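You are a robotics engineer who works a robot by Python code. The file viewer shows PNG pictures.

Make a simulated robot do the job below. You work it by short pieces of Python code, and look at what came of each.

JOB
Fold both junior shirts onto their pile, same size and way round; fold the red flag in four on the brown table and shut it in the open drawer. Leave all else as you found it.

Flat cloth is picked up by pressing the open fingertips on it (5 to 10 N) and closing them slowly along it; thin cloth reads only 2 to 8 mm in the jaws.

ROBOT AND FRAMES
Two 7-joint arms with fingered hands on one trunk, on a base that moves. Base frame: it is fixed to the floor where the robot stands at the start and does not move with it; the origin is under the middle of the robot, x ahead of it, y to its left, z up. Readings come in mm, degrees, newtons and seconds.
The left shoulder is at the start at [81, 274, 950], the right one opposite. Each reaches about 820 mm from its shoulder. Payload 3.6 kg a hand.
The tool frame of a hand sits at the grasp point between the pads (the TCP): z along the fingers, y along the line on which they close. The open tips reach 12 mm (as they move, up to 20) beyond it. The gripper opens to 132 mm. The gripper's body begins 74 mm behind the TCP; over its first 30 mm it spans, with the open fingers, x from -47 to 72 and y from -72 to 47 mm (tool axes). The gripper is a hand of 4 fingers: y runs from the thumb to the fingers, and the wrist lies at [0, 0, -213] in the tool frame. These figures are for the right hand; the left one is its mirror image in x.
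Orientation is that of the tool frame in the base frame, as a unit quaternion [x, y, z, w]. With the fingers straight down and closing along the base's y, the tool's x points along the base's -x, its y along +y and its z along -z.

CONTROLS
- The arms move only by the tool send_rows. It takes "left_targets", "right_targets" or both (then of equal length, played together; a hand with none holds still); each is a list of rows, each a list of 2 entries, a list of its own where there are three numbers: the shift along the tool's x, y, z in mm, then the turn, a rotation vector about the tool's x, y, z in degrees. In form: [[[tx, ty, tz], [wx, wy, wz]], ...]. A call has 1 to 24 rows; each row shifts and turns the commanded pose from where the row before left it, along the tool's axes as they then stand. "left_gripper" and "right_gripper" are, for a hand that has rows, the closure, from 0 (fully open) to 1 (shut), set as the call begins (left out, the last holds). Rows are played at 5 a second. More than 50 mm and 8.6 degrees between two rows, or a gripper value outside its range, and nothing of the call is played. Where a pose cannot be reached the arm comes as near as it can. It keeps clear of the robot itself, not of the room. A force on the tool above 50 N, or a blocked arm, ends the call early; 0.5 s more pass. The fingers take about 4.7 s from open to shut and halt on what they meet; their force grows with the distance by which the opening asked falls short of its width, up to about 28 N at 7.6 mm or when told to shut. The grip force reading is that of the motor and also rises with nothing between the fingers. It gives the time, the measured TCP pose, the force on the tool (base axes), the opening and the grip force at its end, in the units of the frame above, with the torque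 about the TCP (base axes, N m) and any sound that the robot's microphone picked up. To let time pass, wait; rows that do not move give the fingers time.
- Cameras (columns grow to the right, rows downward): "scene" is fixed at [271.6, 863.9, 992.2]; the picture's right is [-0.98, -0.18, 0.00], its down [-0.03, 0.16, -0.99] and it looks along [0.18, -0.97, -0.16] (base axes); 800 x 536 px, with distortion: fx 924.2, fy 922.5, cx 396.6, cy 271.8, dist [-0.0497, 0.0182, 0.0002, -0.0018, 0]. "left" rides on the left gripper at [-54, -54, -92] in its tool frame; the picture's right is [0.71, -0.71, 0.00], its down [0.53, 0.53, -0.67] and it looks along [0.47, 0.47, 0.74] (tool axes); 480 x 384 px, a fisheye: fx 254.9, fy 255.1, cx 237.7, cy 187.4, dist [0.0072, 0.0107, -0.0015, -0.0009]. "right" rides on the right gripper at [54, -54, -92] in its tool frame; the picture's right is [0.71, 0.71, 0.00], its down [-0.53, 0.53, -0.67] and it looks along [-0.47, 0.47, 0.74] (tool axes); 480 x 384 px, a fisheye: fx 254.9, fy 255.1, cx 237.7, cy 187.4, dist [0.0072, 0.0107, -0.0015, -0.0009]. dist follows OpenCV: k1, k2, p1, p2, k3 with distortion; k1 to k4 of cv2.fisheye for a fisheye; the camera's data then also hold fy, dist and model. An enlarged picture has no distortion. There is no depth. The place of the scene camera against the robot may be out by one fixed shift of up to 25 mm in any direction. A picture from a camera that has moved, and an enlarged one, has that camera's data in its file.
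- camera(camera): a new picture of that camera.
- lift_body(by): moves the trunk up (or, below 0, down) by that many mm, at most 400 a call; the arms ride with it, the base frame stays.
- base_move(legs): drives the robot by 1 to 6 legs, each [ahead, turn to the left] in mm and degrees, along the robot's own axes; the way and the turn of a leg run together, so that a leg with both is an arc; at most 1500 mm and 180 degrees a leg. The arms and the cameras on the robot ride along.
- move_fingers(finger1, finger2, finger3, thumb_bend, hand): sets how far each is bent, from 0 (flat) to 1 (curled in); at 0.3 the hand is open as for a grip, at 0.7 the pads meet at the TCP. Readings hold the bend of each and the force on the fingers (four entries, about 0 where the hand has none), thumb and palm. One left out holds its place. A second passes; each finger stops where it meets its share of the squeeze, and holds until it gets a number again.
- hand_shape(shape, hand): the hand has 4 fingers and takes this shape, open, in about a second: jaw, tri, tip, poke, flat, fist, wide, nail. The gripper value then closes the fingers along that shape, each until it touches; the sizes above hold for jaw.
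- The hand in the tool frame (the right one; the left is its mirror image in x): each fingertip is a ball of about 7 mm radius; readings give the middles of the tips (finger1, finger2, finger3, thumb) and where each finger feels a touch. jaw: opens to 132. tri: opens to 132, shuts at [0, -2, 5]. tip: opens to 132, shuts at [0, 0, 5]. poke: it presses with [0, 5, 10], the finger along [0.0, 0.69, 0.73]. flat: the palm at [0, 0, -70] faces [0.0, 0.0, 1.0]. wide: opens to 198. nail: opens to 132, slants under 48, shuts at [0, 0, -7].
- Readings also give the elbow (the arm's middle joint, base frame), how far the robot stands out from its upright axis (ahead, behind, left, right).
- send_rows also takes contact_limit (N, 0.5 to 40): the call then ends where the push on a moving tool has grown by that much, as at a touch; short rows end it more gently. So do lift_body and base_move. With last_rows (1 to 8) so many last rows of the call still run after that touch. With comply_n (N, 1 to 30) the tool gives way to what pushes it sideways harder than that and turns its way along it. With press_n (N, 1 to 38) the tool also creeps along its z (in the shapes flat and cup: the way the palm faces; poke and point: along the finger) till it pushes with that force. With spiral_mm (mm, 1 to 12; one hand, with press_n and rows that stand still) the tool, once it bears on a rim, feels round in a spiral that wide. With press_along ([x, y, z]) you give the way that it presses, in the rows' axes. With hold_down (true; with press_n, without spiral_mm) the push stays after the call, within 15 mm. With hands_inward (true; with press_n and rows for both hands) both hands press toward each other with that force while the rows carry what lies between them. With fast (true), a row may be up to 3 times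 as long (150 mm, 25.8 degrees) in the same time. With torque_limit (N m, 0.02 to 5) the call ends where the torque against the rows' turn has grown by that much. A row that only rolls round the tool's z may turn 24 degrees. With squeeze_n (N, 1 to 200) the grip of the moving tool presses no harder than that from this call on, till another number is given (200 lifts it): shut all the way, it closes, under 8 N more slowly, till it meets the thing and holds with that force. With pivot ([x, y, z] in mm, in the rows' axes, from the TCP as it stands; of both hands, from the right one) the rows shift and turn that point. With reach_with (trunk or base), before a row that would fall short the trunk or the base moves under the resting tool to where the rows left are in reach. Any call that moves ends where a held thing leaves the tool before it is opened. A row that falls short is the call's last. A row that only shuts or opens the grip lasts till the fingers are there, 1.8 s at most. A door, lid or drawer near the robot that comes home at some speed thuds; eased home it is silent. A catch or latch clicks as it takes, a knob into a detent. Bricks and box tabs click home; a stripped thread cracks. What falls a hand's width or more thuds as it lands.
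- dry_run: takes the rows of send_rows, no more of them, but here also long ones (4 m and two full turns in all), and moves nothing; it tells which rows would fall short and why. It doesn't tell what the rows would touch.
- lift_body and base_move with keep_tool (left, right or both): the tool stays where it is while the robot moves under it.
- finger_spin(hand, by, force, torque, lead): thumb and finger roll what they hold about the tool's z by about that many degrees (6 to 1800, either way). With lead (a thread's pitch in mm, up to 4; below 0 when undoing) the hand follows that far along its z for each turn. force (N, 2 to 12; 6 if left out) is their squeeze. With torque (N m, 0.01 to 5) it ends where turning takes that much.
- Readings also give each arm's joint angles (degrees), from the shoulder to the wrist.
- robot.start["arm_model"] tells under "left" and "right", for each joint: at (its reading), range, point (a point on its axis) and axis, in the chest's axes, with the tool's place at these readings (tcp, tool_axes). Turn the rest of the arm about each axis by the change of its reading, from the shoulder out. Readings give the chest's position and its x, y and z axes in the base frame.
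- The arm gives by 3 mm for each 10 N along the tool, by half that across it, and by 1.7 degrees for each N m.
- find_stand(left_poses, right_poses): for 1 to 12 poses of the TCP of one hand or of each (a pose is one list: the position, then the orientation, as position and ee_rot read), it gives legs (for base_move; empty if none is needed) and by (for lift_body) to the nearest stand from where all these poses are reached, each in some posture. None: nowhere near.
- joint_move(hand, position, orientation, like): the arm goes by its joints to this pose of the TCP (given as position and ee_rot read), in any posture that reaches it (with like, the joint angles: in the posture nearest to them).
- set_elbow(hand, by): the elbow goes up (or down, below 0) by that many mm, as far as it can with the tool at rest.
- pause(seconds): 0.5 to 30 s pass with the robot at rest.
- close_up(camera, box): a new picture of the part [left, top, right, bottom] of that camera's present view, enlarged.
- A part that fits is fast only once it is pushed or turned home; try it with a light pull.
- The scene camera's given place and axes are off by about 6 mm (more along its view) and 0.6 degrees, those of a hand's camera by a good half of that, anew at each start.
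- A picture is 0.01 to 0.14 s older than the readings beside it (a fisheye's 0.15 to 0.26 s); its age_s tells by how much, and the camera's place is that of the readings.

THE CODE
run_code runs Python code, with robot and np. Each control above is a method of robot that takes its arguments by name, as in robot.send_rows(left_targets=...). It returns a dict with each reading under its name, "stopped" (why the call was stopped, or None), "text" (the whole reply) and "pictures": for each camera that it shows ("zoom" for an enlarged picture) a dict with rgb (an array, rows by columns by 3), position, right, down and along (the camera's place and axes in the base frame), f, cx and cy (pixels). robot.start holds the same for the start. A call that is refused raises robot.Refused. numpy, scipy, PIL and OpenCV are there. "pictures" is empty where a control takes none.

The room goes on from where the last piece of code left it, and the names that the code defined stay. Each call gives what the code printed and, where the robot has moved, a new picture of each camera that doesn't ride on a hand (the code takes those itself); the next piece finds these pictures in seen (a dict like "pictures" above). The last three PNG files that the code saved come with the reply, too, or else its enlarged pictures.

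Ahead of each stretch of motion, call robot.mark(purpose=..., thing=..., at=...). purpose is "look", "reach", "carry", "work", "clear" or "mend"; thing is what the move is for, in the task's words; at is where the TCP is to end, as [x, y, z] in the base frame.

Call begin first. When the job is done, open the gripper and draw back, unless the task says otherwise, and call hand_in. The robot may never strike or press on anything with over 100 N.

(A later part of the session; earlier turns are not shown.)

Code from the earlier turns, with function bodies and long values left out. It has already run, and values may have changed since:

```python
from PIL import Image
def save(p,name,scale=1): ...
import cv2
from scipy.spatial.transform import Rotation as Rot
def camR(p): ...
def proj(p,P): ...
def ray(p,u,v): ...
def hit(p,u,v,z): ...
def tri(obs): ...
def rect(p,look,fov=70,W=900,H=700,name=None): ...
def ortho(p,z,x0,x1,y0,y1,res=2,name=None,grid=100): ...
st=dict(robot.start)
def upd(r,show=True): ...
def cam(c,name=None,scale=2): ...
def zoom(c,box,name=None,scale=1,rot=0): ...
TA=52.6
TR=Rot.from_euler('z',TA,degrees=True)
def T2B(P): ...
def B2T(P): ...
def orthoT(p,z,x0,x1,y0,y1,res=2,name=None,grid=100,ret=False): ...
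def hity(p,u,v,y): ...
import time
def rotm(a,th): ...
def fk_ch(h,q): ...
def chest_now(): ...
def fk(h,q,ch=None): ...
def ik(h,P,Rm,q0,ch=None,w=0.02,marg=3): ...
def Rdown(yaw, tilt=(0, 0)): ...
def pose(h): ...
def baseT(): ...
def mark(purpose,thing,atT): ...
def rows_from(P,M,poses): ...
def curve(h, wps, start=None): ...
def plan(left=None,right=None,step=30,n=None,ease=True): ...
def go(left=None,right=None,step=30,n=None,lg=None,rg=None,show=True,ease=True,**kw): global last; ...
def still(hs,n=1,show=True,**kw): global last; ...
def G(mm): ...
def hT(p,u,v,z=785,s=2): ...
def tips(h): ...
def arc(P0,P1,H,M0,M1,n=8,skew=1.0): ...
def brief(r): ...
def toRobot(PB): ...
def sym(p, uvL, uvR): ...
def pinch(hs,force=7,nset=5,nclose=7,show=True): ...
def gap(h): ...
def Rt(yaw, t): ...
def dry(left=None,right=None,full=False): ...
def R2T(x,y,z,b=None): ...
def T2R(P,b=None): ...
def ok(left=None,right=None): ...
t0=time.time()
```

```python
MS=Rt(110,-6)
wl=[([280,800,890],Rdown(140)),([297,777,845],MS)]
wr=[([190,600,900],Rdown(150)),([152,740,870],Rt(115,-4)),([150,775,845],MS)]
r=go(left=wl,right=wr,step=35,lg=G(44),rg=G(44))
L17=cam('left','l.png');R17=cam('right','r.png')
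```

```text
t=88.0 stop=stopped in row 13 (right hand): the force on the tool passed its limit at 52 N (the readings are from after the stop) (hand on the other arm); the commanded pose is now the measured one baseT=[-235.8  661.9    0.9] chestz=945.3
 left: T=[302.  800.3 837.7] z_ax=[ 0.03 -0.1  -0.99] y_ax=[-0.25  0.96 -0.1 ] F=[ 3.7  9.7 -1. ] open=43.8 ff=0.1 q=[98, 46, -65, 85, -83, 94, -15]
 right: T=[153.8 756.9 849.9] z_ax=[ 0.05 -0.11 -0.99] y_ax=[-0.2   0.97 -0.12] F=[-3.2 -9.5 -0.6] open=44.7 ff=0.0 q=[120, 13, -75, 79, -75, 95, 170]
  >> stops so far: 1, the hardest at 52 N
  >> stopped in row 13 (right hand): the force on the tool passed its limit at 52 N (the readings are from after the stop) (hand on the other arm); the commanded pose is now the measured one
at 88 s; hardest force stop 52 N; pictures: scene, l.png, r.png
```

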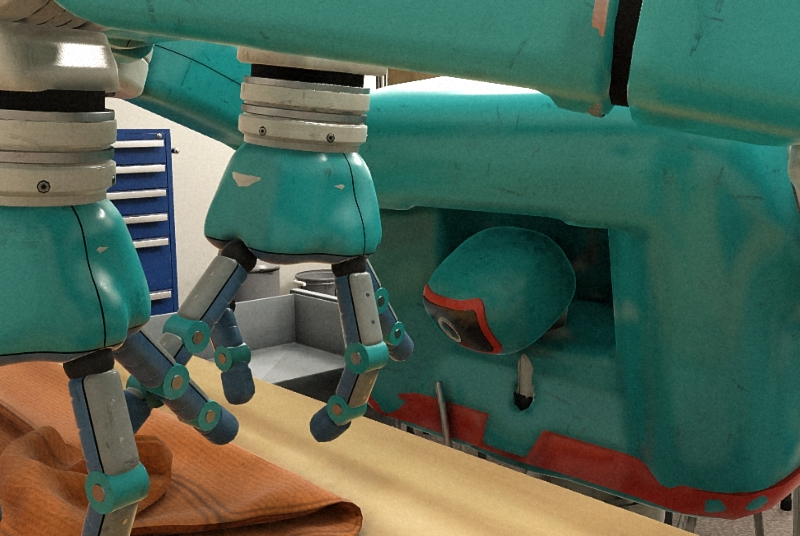

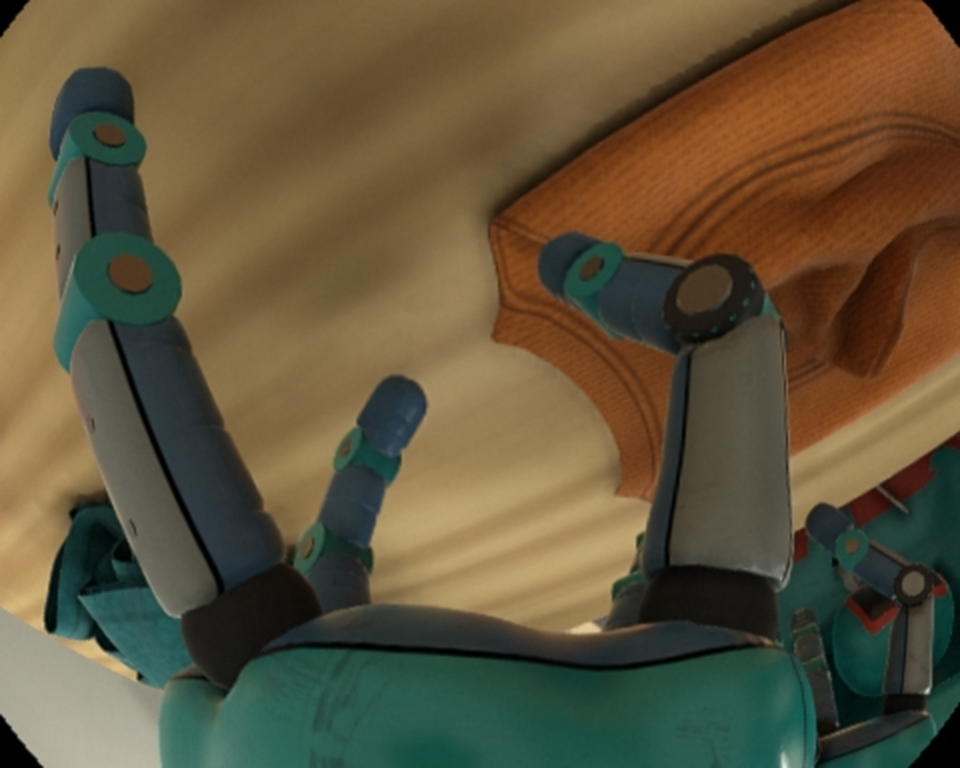

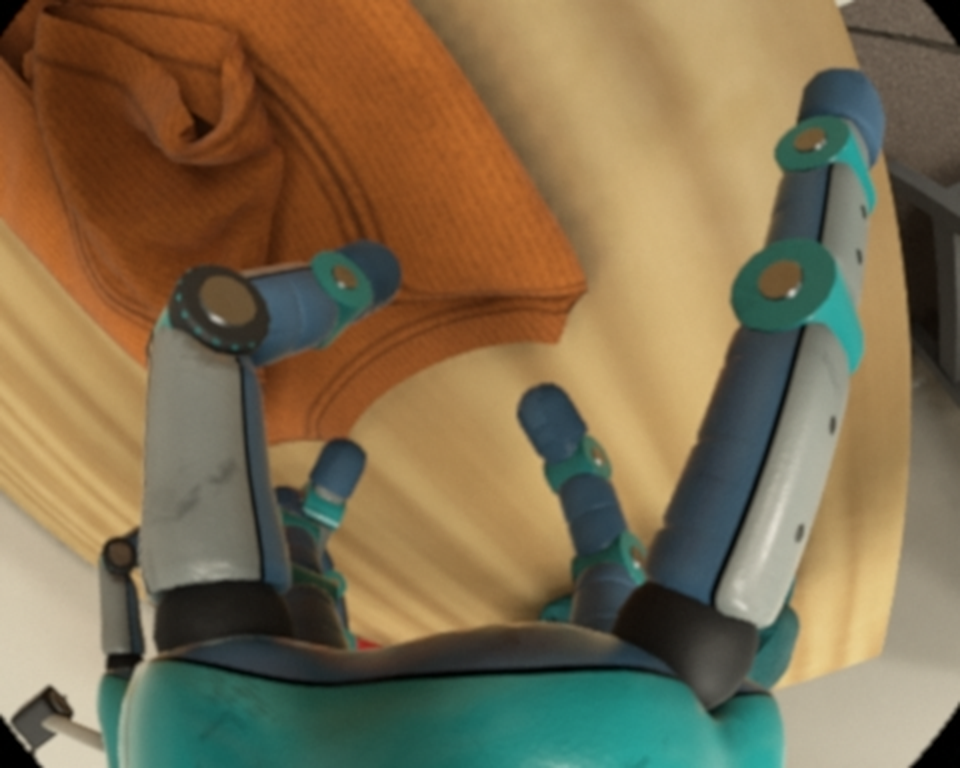

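```python
def hand_caps(h,P,M,r_pinch=29,r_side=95):
    caps=[]
    for nm,d,r in (('sideA',(1,0),r_side),('sideB',(-1,0),r_side),('f2',(0,1),r_pinch),('thumb',(0,-1),r_pinch)):
        zt=5 if r<=73 else 5-(r-73)*0.6
        pts=[(33,-74),(43+(r-7)*0.36,-28-(r-7)*0.1),(r,zt)]
        W=[P+M@np.array([d[0]*a,d[1]*a,z]) for a,z in pts]
        caps+= [(nm,W[0],W[1],11),(nm,W[1],W[2],9.5)]
    sx=1 if h=='right' else -1
    caps.append(('palm',P+M@[0,0,-105],P+M@[0,0,-110],54))
    caps.append(('wrist',P+M@[0,0,-130],P+M@[0,0,-220],44))
    caps.append(('cam',P+M@[sx*60,-60,-98],P+M@[sx*62,-62,-115],25))
    return caps
def segd(a,b,c,d):
    t=np.linspace(0,1,14)[:,None]; A=a+(b-a)*t; e=d-c; s=np.clip((A-c)@e/max(e@e,1e-9),0,1)[:,None]
    return np.linalg.norm(A-(c+e*s),axis=1).min()
def arm_caps(h,q,ch=None):
    p,Rm,pts,axs=fk(h,q,ch); pts=B2T(pts)
    return [('upper',pts[1],pts[3],48),('fore',pts[3],pts[5],44)]
def clear(cl,cr):
    best=(1e9,)
    for n1,a,b,r1 in cl:
        for n2,c,d,r2 in cr:
            x=segd(a,b,c,d)-r1-r2
            if x<best[0]: best=(round(x,1),n1,n2)
    return best
def ikT(h,P,M,q,ch=None): return ik(h,T2B(P),TR.as_matrix()@M,q,ch,w=0.05,marg=1)
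def check(left=None,right=None,rp=29,rs=95,step=25,ch=None,verbose=False):
    out,_=plan(left,right,step); n=len(next(iter(out.values())))
    q={h:np.array(st[h+'_joint angles']) for h in('left','right')}; worstH=(1e9,);worstA=(1e9,); res=[]
    for i in range(n):
        c={};a={};er=[]
        for h in q:
            P,M=out[h][i] if h in out else pose(h)
            if h in out:
                q[h],e,ea=ikT(h,P,M,q[h],ch); er.append(round(e,1))
            c[h]=hand_caps(h,P,M,rp,rs); a[h]=arm_caps(h,q[h],ch)
        dh=clear(c['left'],c['right']); da=min(clear(a['left'],c['right']+a['right']),clear(c['left'],a['right']))
        if verbose: print(i,dh,da,er)
        if dh<worstH: worstH=dh+(i,)
        if da<worstA: worstA=da+(i,)
        res.append(max(er))
    print('n',n,'hands',worstH,'arms',worstA,'ik err',max(res),'q end',{h:np.round(q[h]).astype(int).tolist() for h in q})
cl=hand_caps('left',*pose('left'));cr=hand_caps('right',*pose('right'))
print('now',clear(cl,cr),clear(arm_caps('left',st['left_joint angles']),cr+arm_caps('right',st['right_joint angles'])),B2T(st['left_elbow']),B2T(st['right_elbow']))
for yw in (110,120,130):
    MS=Rt(yw,-6)
    print(yw,clear(hand_caps('left',np.array([297,777,800]),MS),hand_caps('right',np.array([150,775,800]),MS)),clear(hand_caps('left',np.array([297,777,800]),MS,7,76),hand_caps('right',np.array([150,775,800]),MS,7,76)))
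    ql,_,_=ikT('left',np.array([297,777,800]),MS,st['left_joint angles']); qr,e,_=ikT('right',np.array([150,775,800]),MS,st['right_joint angles'])
    print(clear(arm_caps('left',ql),hand_caps('right',np.array([150,775,800]),MS)+arm_caps('right',qr)),qr.round(),e)
```

```text
now (np.float64(-10.9), 'sideA', 'sideB') (np.float64(59.2), 'fore', 'wrist') [ 125.22 1051.28 1002.  ] [ 123.92  491.39 1060.1 ]
110 (np.float64(25.3), 'f2', 'sideB') (np.float64(26.5), 'sideA', 'sideB')
(np.float64(36.7), 'fore', 'wrist') [115.   8. -78.  77. -79.  91. 163.] 0.00735461662489635
120 (np.float64(21.2), 'f2', 'sideB') (np.float64(38.8), 'palm', 'palm')
(np.float64(37.6), 'fore', 'wrist') [115.   9. -78.  78. -80.  91. 154.] 0.010751609244406334
130 (np.float64(26.7), 'f2', 'sideB') (np.float64(38.8), 'palm', 'palm')
(np.float64(38.3), 'fore', 'wrist') [115.   9. -77.  79. -81.  91. 144.] 0.014311770212202791
at 88 s; pictures: none, as the robot has not moved
```

```python
MS=Rt(115,-6)
wl=[([345,808,845],None),([372,790,848],Rt(112,-6)),([350,768,846],MS),([297,777,840],MS)]
wr=[([150,752,850],None),([148,765,848],Rt(112,-6)),([149,776,845],MS),([150,776,840],MS)]
check(left=wl,right=wr,step=12,verbose=True); dry(left=wl,right=wr)
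```

```text
0 (np.float64(-5.0), 'sideA', 'sideB') (np.float64(70.8), 'fore', 'wrist') [np.float64(0.0), np.float64(0.0)]
1 (np.float64(-4.8), 'sideA', 'sideB') (np.float64(79.1), 'fore', 'wrist') [np.float64(0.0), np.float64(0.0)]
2 (np.float64(-7.1), 'sideA', 'sideB') (np.float64(84.8), 'fore', 'wrist') [np.float64(0.0), np.float64(0.0)]
3 (np.float64(-4.4), 'sideA', 'sideB') (np.float64(89.1), 'fore', 'wrist') [np.float64(0.0), np.float64(0.0)]
4 (np.float64(5.8), 'sideA', 'sideB') (np.float64(90.0), 'fore', 'wrist') [np.float64(0.0), np.float64(0.0)]
5 (np.float64(24.0), 'sideA', 'sideB') (np.float64(85.1), 'fore', 'wrist') [np.float64(0.0), np.float64(0.0)]
6 (np.float64(38.5), 'sideA', 'sideB') (np.float64(77.1), 'fore', 'wrist') [np.float64(0.0), np.float64(0.0)]
7 (np.float64(47.6), 'sideA', 'sideB') (np.float64(67.6), 'fore', 'wrist') [np.float64(0.0), np.float64(0.0)]
8 (np.float64(54.0), 'sideA', 'sideB') (np.float64(60.0), 'fore', 'wrist') [np.float64(0.0), np.float64(0.0)]
9 (np.float64(53.7), 'sideA', 'sideB') (np.float64(56.3), 'fore', 'wrist') [np.float64(0.0), np.float64(0.0)]
10 (np.float64(51.2), 'f2', 'sideB') (np.float64(50.1), 'fore', 'wrist') [np.float64(0.0), np.float64(0.0)]
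11 (np.float64(40.0), 'f2', 'sideB') (np.float64(44.0), 'fore', 'wrist') [np.float64(0.0), np.float64(0.0)]
12 (np.float64(30.0), 'f2', 'sideB') (np.float64(39.5), 'fore', 'wrist') [np.float64(0.0), np.float64(0.0)]
13 (np.float64(22.4), 'f2', 'sideB') (np.float64(35.9), 'fore', 'wrist') [np.float64(0.0), np.float64(0.0)]
n 14 hands (np.float64(-7.1), 'sideA', 'sideB', 2) arms (np.float64(35.9), 'fore', 'wrist', 13) ik err 0.0 q end {'left': [99, 43, -66, 85, -84, 93, -3], 'right': [119, 10, -76, 76, -76, 94, 157]}
[4 rows] every row is in reach
at 88 s; pictures: scene
```

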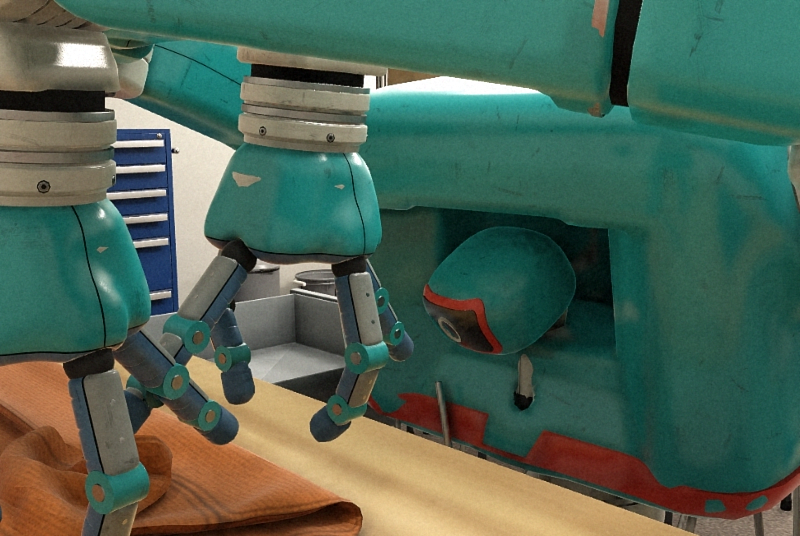

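```python
def check(left=None,right=None,rp=29,rs=95,step=25,ch=None,verbose=False):
    out,_=plan(left,right,step); n=len(next(iter(out.values())))
    q={h:np.array(st[h+'_joint angles']) for h in('left','right')}; worstH=(1e9,);worstA=(1e9,); res=[]; L_=[]
    for i in range(n):
        c={};a={};er=[]
        for h in q:
            P,M=out[h][i] if h in out else pose(h)
            if h in out:
                q[h],e,ea=ikT(h,P,M,q[h],ch); er.append(round(e,1))
            c[h]=hand_caps(h,P,M,rp,rs); a[h]=arm_caps(h,q[h],ch)
        dh=clear(c['left'],c['right']); da=min(clear(a['left'],c['right']+a['right']),clear(c['left'],a['right']))
        L_.append(int(dh[0]))
        if dh<worstH: worstH=(float(dh[0]),)+dh[1:]+(i,)
        if da<worstA: worstA=(float(da[0]),)+da[1:]+(i,)
        res.append(float(max(er)))
    print('n',n,'hands',worstH,'arms',worstA,'ik err',max(res),'q end',{h:np.round(q[h]).astype(int).tolist() for h in q})
    if verbose: print(L_,res)
    return min(worstH[0],worstA[0])
mark('mend','orange junior shirt, shoulder corners',[297,777,840])
go(left=[([325,816,843],None),([368,806,848],None)],step=15,show=False)
wl=[([368,778,848],Rt(112,-6)),([345,768,846],MS),([297,777,840],MS)]
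wr=[([149,768,848],Rt(112,-6)),([150,776,840],MS)]
if check(left=wl,right=wr,step=12,verbose=True)>12:
    go(left=wl,right=wr,step=15)
    L17=cam('left','l.png');R17=cam('right','r.png')
```

```text
n 9 hands (17.5, 'sideA', 'sideB', 0) arms (36.0, 'fore', 'wrist', 8) ik err 0.0 q end {'left': [99, 43, -66, 85, -84, 93, -2], 'right': [118, 9, -75, 76, -76, 95, 157]}
[17, 29, 42, 48, 50, 48, 38, 29, 22] [0.0, 0.0, 0.0, 0.0, 0.0, 0.0, 0.0, 0.0, 0.0]
t=91.6 stop=None baseT=[-235.8  661.9    0.8] chestz=945.3
 left: T=[297.4 777.1 839.9] z_ax=[ 0.04 -0.09 -1.  ] y_ax=[-0.42  0.9  -0.1 ] F=[-0.1  0.5 -0.2] open=43.8 ff=0.0 q=[100, 43, -66, 85, -84, 94, -2]
 right: T=[150.4 775.8 839.9] z_ax=[ 0.04 -0.1  -0.99] y_ax=[-0.42  0.9  -0.1 ] F=[ 0.3 -0.  -0.3] open=44.7 ff=0.2 q=[119, 9, -75, 75, -76, 95, 157]
  >> stops so far: 1, the hardest at 52 N
at 92 s; pictures: scene, l.png, r.png
```

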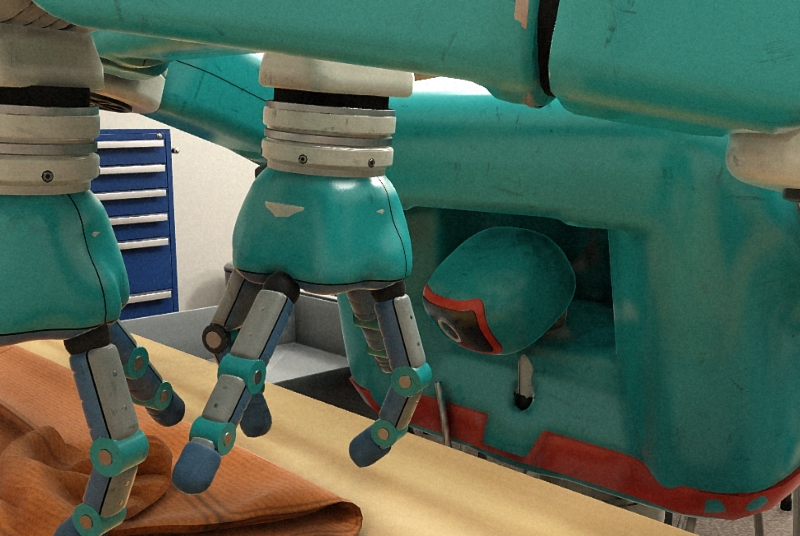

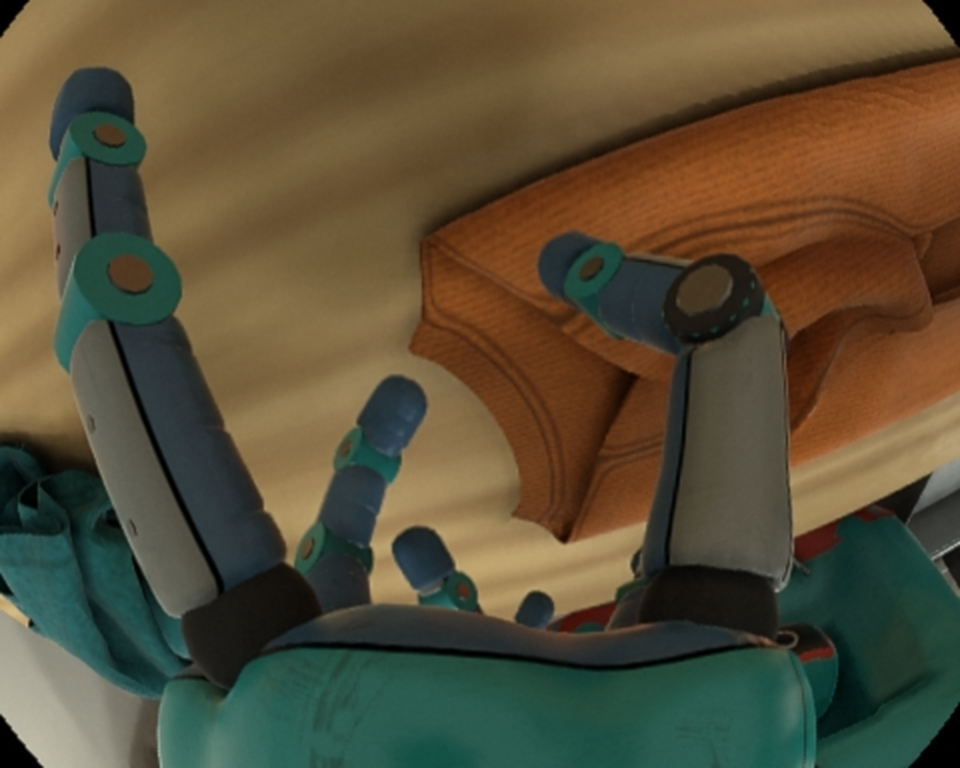

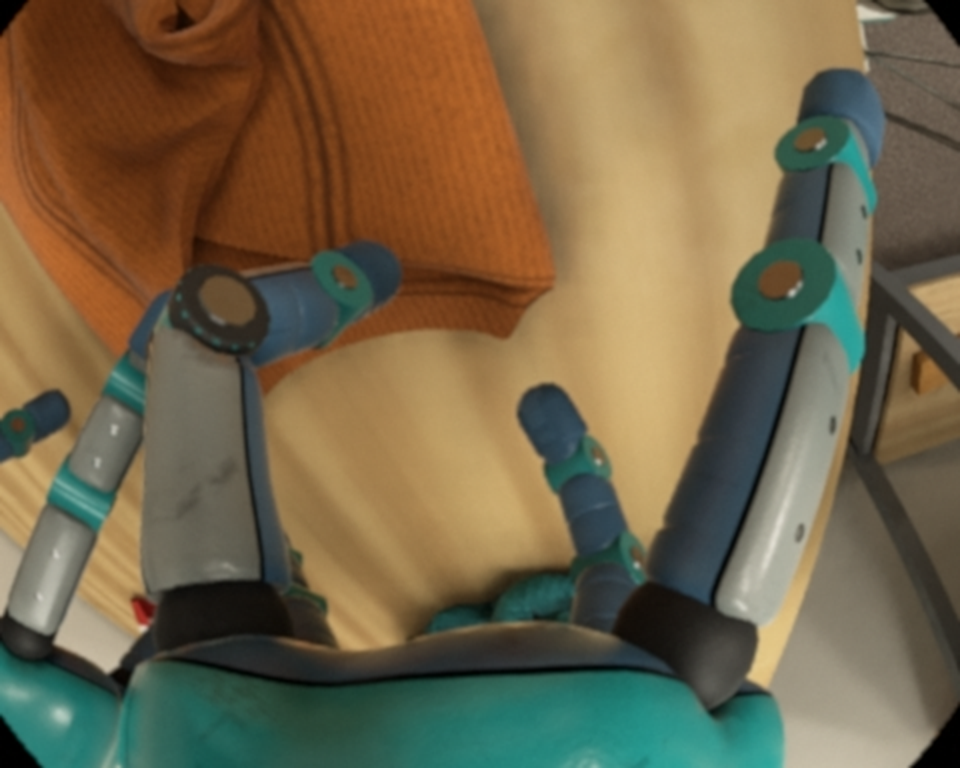

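```python
def overlay(p,z,x0,x1,y0,y1,res,pts,grid=25):
    im=orthoT(p,z,x0,x1,y0,y1,res,None,grid)
    for P in pts: cv2.circle(im,(int((y1-P[1])/res),int((x1-P[0])/res)),int(7/res),(0,255,0),1)
    return im
def land(P,M,op): 
    r=op/2+7; return [np.array(P)+M@[0,r,5],np.array(P)+M@[0,-r,5]]
pts=land([297,777,800],MS,44)+land([150,776,800],MS,44)
Image.fromarray(np.hstack([overlay(L17,787,100,350,700,850,0.33,pts),overlay(R17,787,100,350,700,850,0.33,pts)])).save('o0.png')
```

```text
at 92 s; pictures: o0.png
```

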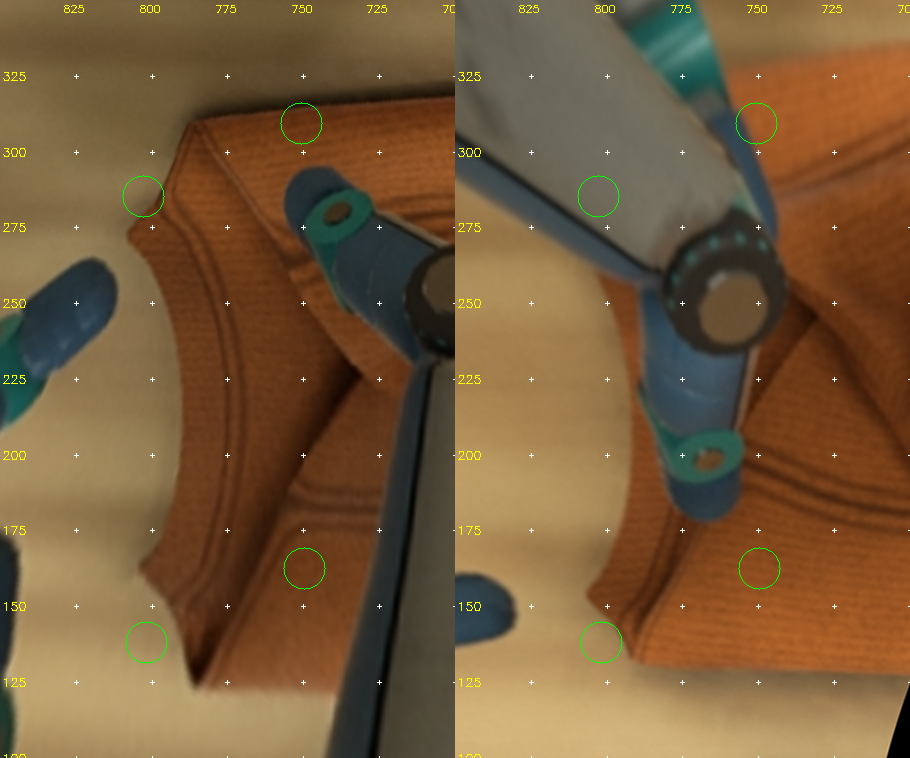

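```python
MSL=Rt(103,-6); MSR=Rt(120,-6)
wl=[([296,779,806],MSL)]; wr=[([150,778,806],MSR)]
mark('work','orange junior shirt, pinch the shoulders',[296,779,797])
if check(left=wl,right=wr,step=10,verbose=True)>10:
    go(left=wl,right=wr,step=12,show=False)
    pinch(['left','right'],force=8)
    print(gap('left'),gap('right'))
    L18=cam('left','l.png');R18=cam('right','r.png')
```

```text
n 7 hands (18.3, 'sideA', 'thumb', 6) arms (35.6, 'fore', 'wrist', 0) ik err 0.0 q end {'left': [96, 43, -67, 86, -85, 91, -15], 'right': [116, 8, -77, 77, -79, 92, 153]}
[23, 23, 21, 20, 19, 18, 18] [0.0, 0.0, 0.0, 0.0, 0.0, 0.0, 0.0]
t=99.2 stop=None baseT=[-235.8  661.9    0.8] chestz=945.4
 left: T=[296.2 776.4 795.6] z_ax=[ 0.03 -0.11 -0.99] y_ax=[-0.23  0.97 -0.11] F=[0.1 0.9 7.7] open=2.3 ff=27.8 q=[95, 43, -67, 86, -86, 89, -14]
 right: T=[150.7 776.7 795.6] z_ax=[ 0.06 -0.08 -0.99] y_ax=[-0.5   0.86 -0.1 ] F=[1.1 0.4 8.3] open=4.3 ff=27.8 q=[115, 8, -78, 78, -80, 90, 153]
  >> stops so far: 1, the hardest at 52 N
touch z {'left': np.float64(795.9000000000002), 'right': np.float64(796.1000000000003)} {'left': [[-76.0, 0.2, 3.4], [-0.2, 2.0, 5.6], [79.6, -0.4, 1.6], [0.1, -11.5, 3.2]], 'right': [[77.0, -1.1, 3.6], [-0.6, 1.1, 5.6], [-75.9, 0.4, 4.3], [-0.3, -11.8, 4.3]]}
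13.5 12.9
at 99 s; pictures: scene, l.png, r.png
```

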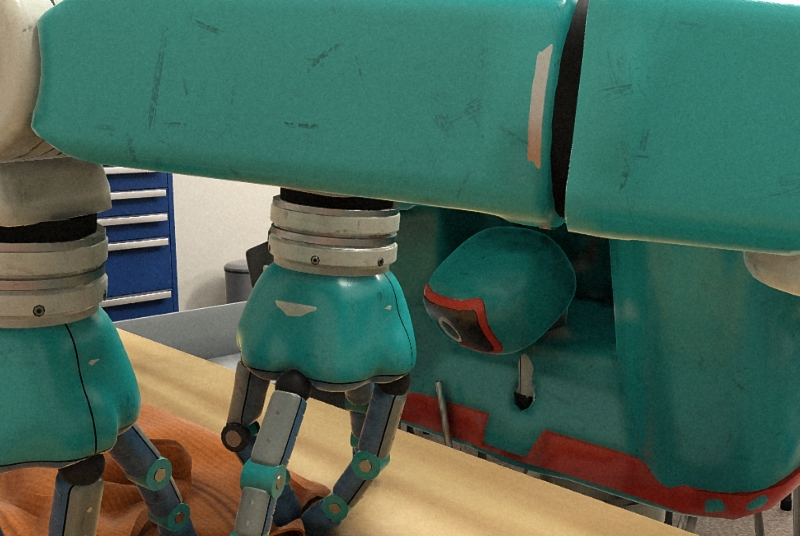

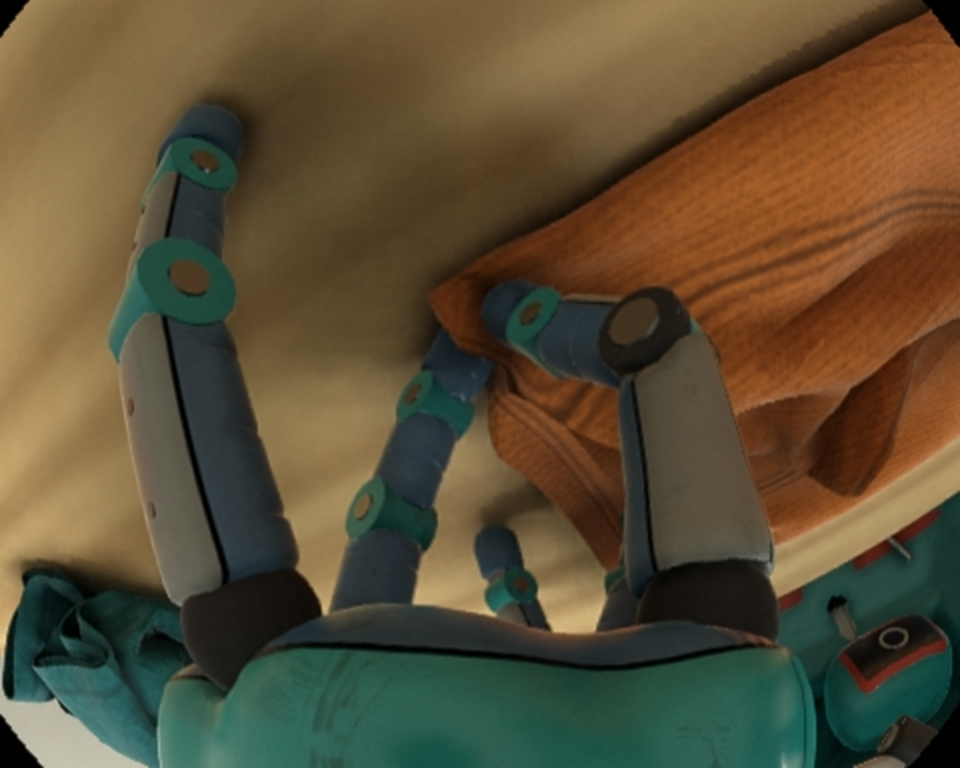

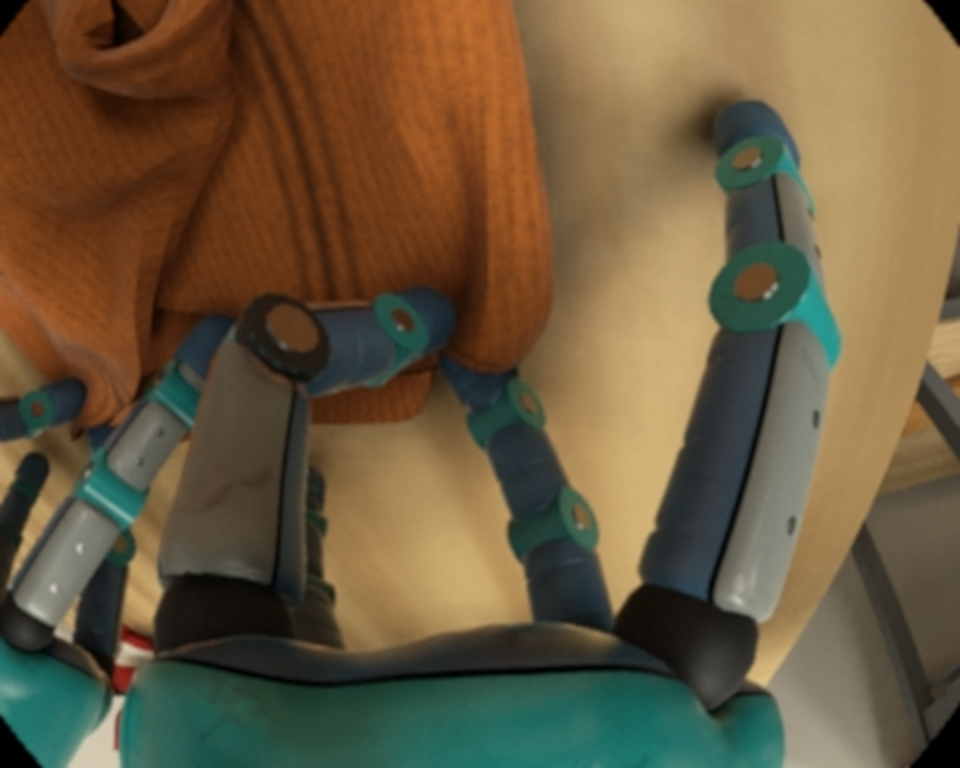

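```python
mark('work','orange junior shirt, fold in half',[296,480,820])
ML=Rt(106,0);MR=Rt(118,0)
wl=[([297,776,870],ML)]; wr=[([149,776,870],MR)]
if check(left=wl,right=wr,step=20,rp=9,rs=77)>10:
    go(left=wl,right=wr,step=20)
    print(gap('left'),gap('right'))
    L19=cam('left','l.png');R19=cam('right','r.png')
```

```text
n 4 hands (32.2, 'sideA', 'sideB', 0) arms (33.0, 'fore', 'wrist', 3) ik err 0.0 q end {'left': [104, 39, -67, 77, -82, 101, -13], 'right': [118, 13, -71, 77, -74, 94, 153]}
t=101.3 stop=None baseT=[-235.8  661.9    0.8] chestz=945.2
 left: T=[297.6 776.1 864.9] z_ax=[-0. -0. -1.] y_ax=[-0.27  0.96 -0.  ] F=[-0.6  0.   0. ] open=2.3 ff=27.3 q=[104, 40, -67, 78, -82, 100, -13]
 right: T=[149.1 777.2 865.9] z_ax=[-0. -0. -1.] y_ax=[-0.47  0.88 -0.  ] F=[ 0.9 -0.4 -0.8] open=4.3 ff=27.4 q=[118, 13, -71, 77, -74, 94, 153]
  >> stops so far: 1, the hardest at 52 N
13.4 12.9
at 101 s; pictures: scene, l.png, r.png
```

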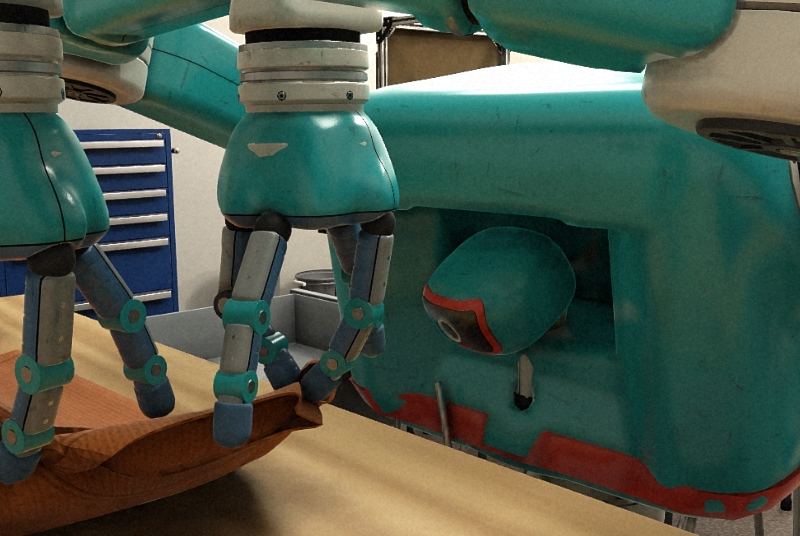

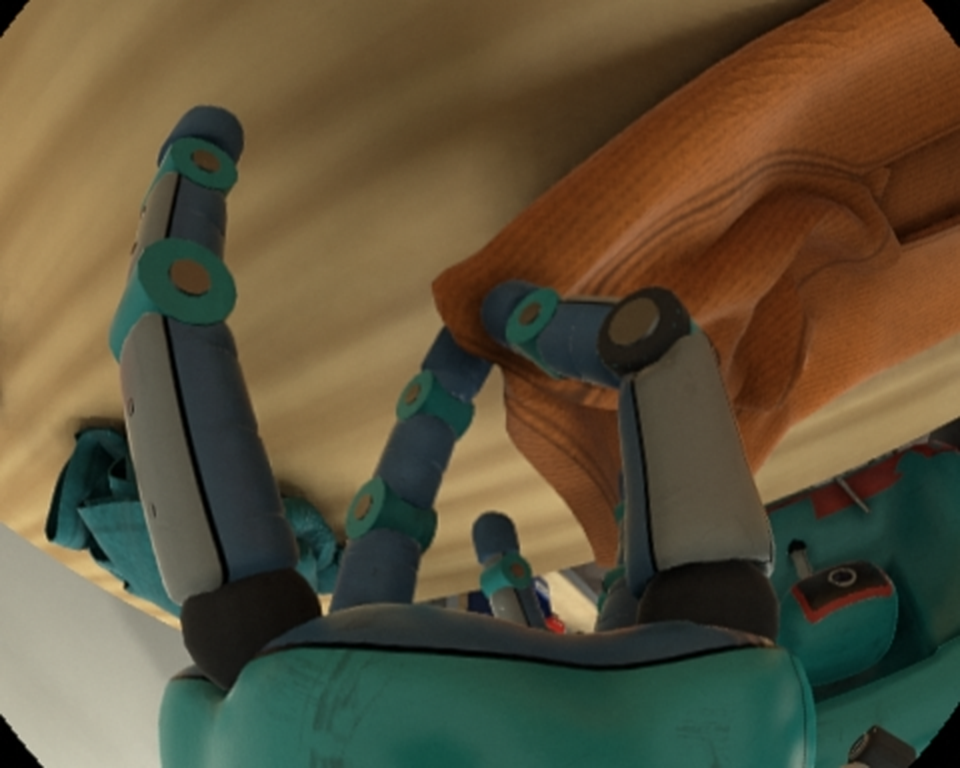

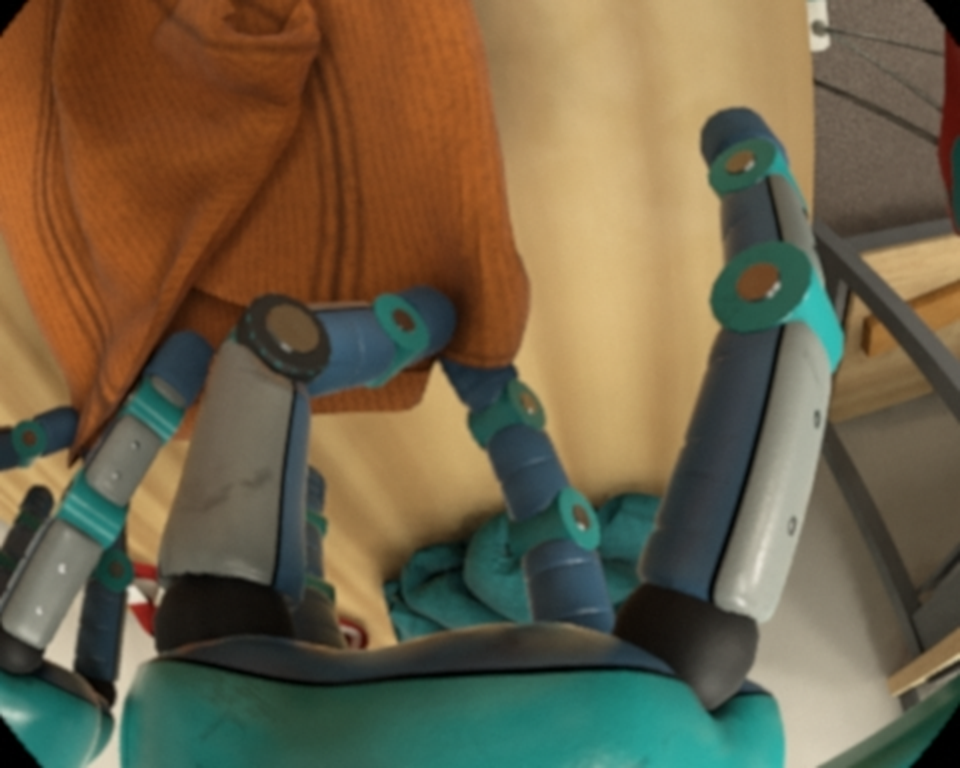

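```python
MLa=Rdown(106,(10,0)); MRa=Rdown(118,(5,5))
wl=[([297,778,950],ML),([297,760,1010],MLa),([297,690,1015],MLa)]
wr=[([149,776,950],MR),([149,758,1010],MRa),([149,688,1015],MRa)]
c=check(left=wl,right=wr,step=30,rp=9,rs=77,verbose=True); r=dry(left=wl,right=wr)
if c>10 and r['text'].startswith('every'):
    go(left=wl,right=wr,step=20)
    print(gap('left'),gap('right'))
    L19=cam('left','l.png');R19=cam('right','r.png')
```

```text
n 8 hands (29.4, 'sideA', 'sideB', 5) arms (27.1, 'fore', 'wrist', 7) ik err 0.0 q end {'left': [124, 26, -65, 57, -83, 107, -15], 'right': [125, 32, -60, 87, -67, 103, 152]}
[33, 32, 31, 30, 29, 29, 29, 29] [0.0, 0.0, 0.0, 0.0, 0.0, 0.0, 0.0, 0.0]
[6 rows] every row is in reach
t=103.9 stop=None baseT=[-235.8  661.9    0.8] chestz=946.5
 left: T=[ 296.8  689.7 1015.2] z_ax=[ 0.17  0.   -0.99] y_ax=[-0.27  0.96 -0.04] F=[-0.4  1.1 -0.5] open=2.3 ff=28.2 q=[128, 28, -76, 57, -73, 102, -16]
 right: T=[ 148.9  687.6 1015.2] z_ax=[ 0.08  0.08 -0.99] y_ax=[-0.47  0.88  0.04] F=[ 0.9 -0.6 -0.7] open=4.3 ff=28.5 q=[130, 34, -67, 87, -62, 98, 150]
  >> stops so far: 1, the hardest at 52 N
13.4 12.9
at 104 s; pictures: scene, l.png, r.png
```

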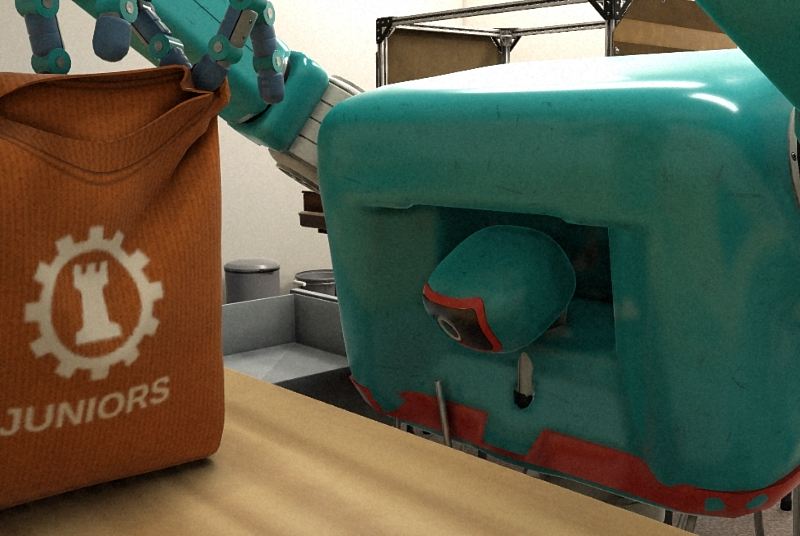

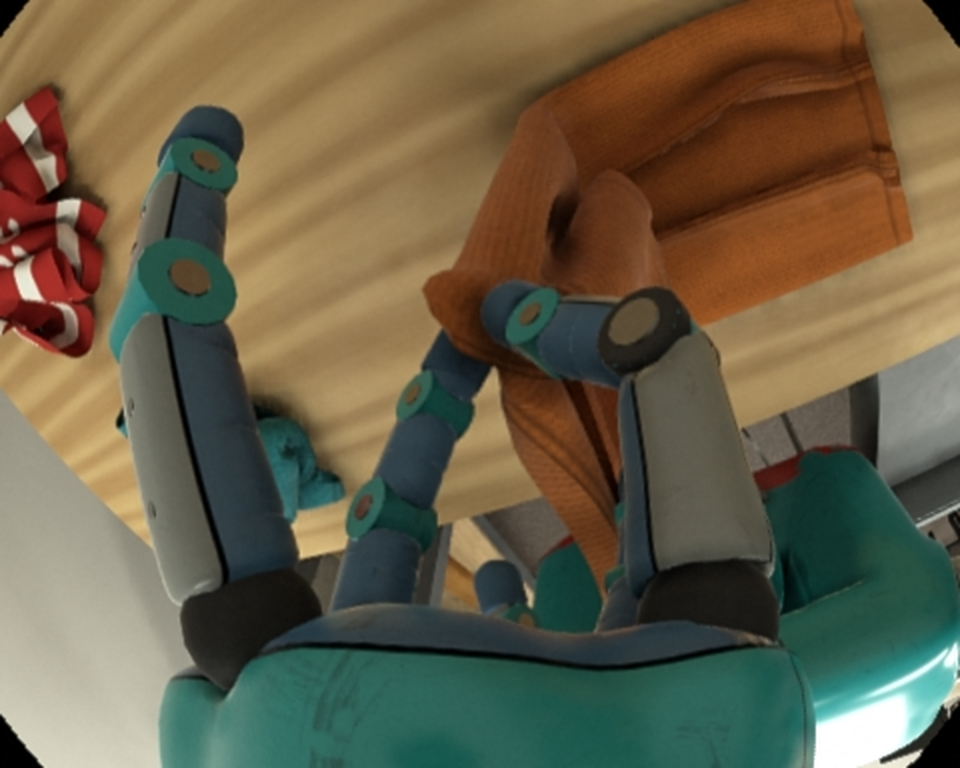

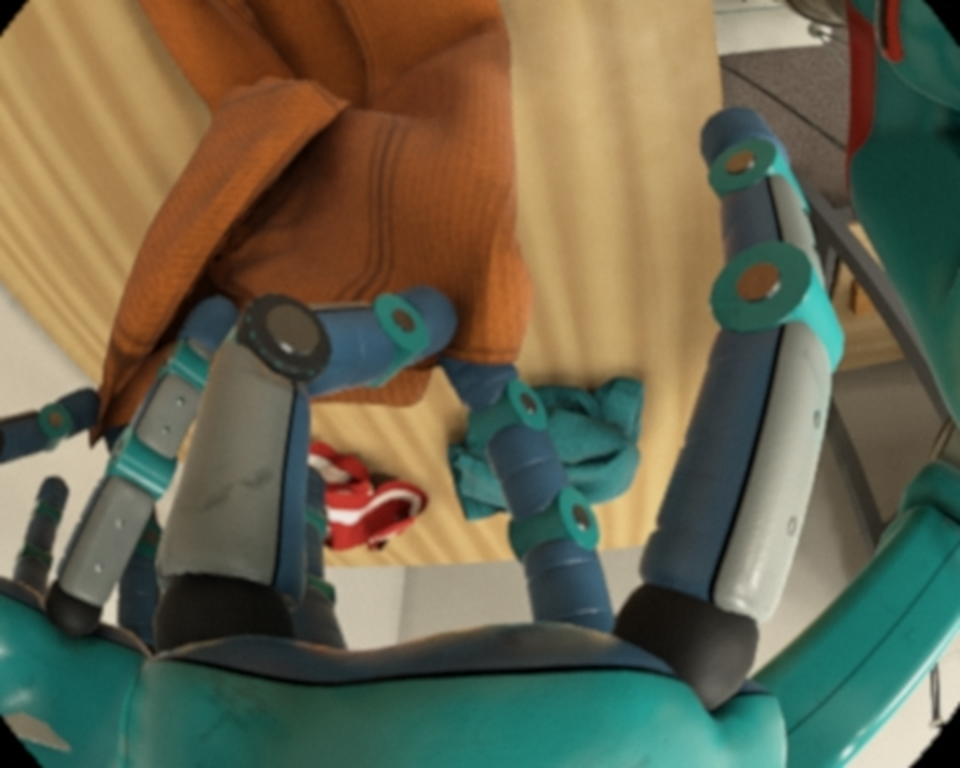

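```python
ZL=zoom('left',[0,0,480,384])
a=orthoT(ZL,787,50,450,300,900,0.6,'o0.png',50)
print(hT(L19,912,239,788),hT(L19,850,0,788),hT(L19,525,112,795))
def chest_at(dh,fwd=0):
    # chest pose after an arc of fwd mm and dh degrees (the base turns about a point 39 mm ahead)
    x,y,a=st['robot x, y, heading']; a0=np.radians(a); a1=np.radians(a+dh); am=(a0+a1)/2
    u=lambda t:np.array([np.cos(t),np.sin(t),0]); O=np.array([x,y,0]); O1=O+39*u(a0)+fwd*u(am)-39*u(a1)
    Rz=Rot.from_euler('z',dh,degrees=True).as_matrix(); cp,cR=chest_now()
    return (O1+Rz@(cp-O),Rz@cR),np.r_[B2T(O1)[:2],a+dh-TA]
for dh in (-10,-15,-20,-25,-30):
    ch,b=chest_at(dh,15)
    print(dh,b.round(),'near',[T2R([149,y,0],b)[:2].round() for y in (688,640,600,460)],'far',[T2R([297,y,0],b)[:2].round() for y in (688,640,600,460)])
```

```text
[134.2 412.9 788. ] [320.3 422.4 788. ] [327.3 661.5 795. ]
-10 [-220.  668.   -9.] near [array([361.,  79.]), array([369.,  32.]), array([375.,  -8.]), array([ 398., -146.])] far [array([507., 103.]), array([515.,  56.]), array([521.,  16.]), array([ 544., -122.])]
-15 [-220.  670.  -14.] near [array([353., 108.]), array([365.,  61.]), array([375.,  22.]), array([ 409., -113.])] far [array([497., 144.]), array([508.,  97.]), array([518.,  59.]), array([552., -77.])]
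-20 [-219.  673.  -19.] near [array([342., 135.]), array([358.,  90.]), array([371.,  52.]), array([417., -80.])] far [array([482., 184.]), array([498., 139.]), array([511., 101.]), array([557., -31.])]
-25 [-218.  675.  -24.] near [array([329., 162.]), array([349., 118.]), array([365.,  82.]), array([423., -46.])] far [array([464., 223.]), array([484., 179.]), array([500., 142.]), array([558.,  15.])]
-30 [-216.  678.  -29.] near [array([314., 187.]), array([337., 145.]), array([357., 110.]), array([425., -12.])] far [array([443., 259.]), array([466., 217.]), array([486., 183.]), array([554.,  60.])]
at 105 s; pictures: o0.png
```

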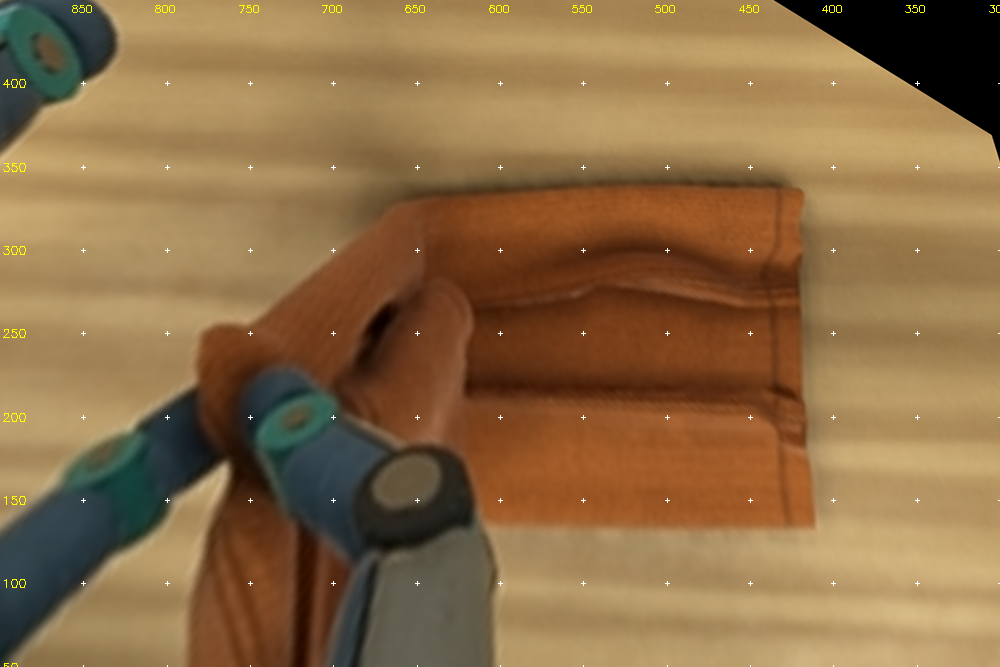

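```python
wl=[([302,648,1008],Rdown(106,(12,0)))]; wr=[([154,646,1008],MRa)]
c=check(left=wl,right=wr,step=30,rp=9,rs=77); r=dry(left=wl,right=wr)
ch,b=chest_at(-24,15)
for h,w in(('left',wl),('right',wr)):
    q,e,ea=ikT(h,np.array(w[0][0]),w[0][1],st[h+'_joint angles'],ch); print(h,q.round(),e,ea)
if c>10 and r['text'].startswith('every'):
    go(left=wl,right=wr,step=15,show=False)
    upd(robot.base_move(legs=[[15,-24]],keep_tool='both'))
    print(gap('left'),gap('right'))
    L20=cam('left','l.png');R20=cam('right','r.png')
```

```text
n 2 hands (26.8, 'palm', 'palm', 1) arms (20.0, 'fore', 'wrist', 1) ik err 0.0 q end {'left': [130, 21, -76, 49, -75, 100, -16], 'right': [127, 42, -67, 94, -62, 97, 149]}
[1 rows] every row is in reach
left [126.  58. -78.  91. -71. 102.  11.] 0.046478063357391484 0.013414087674145503
right [133.  18. -65.  73. -63.  97. 129.] 0.029646027703328755 0.009068455610671686
t=110.4 stop=None baseT=[-219.   683.   -23.3] chestz=946.5
 left: T=[ 298.8  648.5 1007.6] z_ax=[ 0.21  0.   -0.98] y_ax=[-0.27  0.96 -0.06] F=[-0.2  1.   0.2] open=2.0 ff=28.4 q=[125, 56, -76, 91, -71, 103, 12]
 right: T=[ 150.3  647.9 1007.2] z_ax=[ 0.09  0.09 -0.99] y_ax=[-0.47  0.88  0.04] F=[ 0.9 -0.4 -0.8] open=4.3 ff=27.9 q=[132, 19, -65, 75, -63, 96, 131]
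  >> stops so far: 1, the hardest at 52 N
13.4 12.9
at 111 s; pictures: scene, l.png, r.png
```

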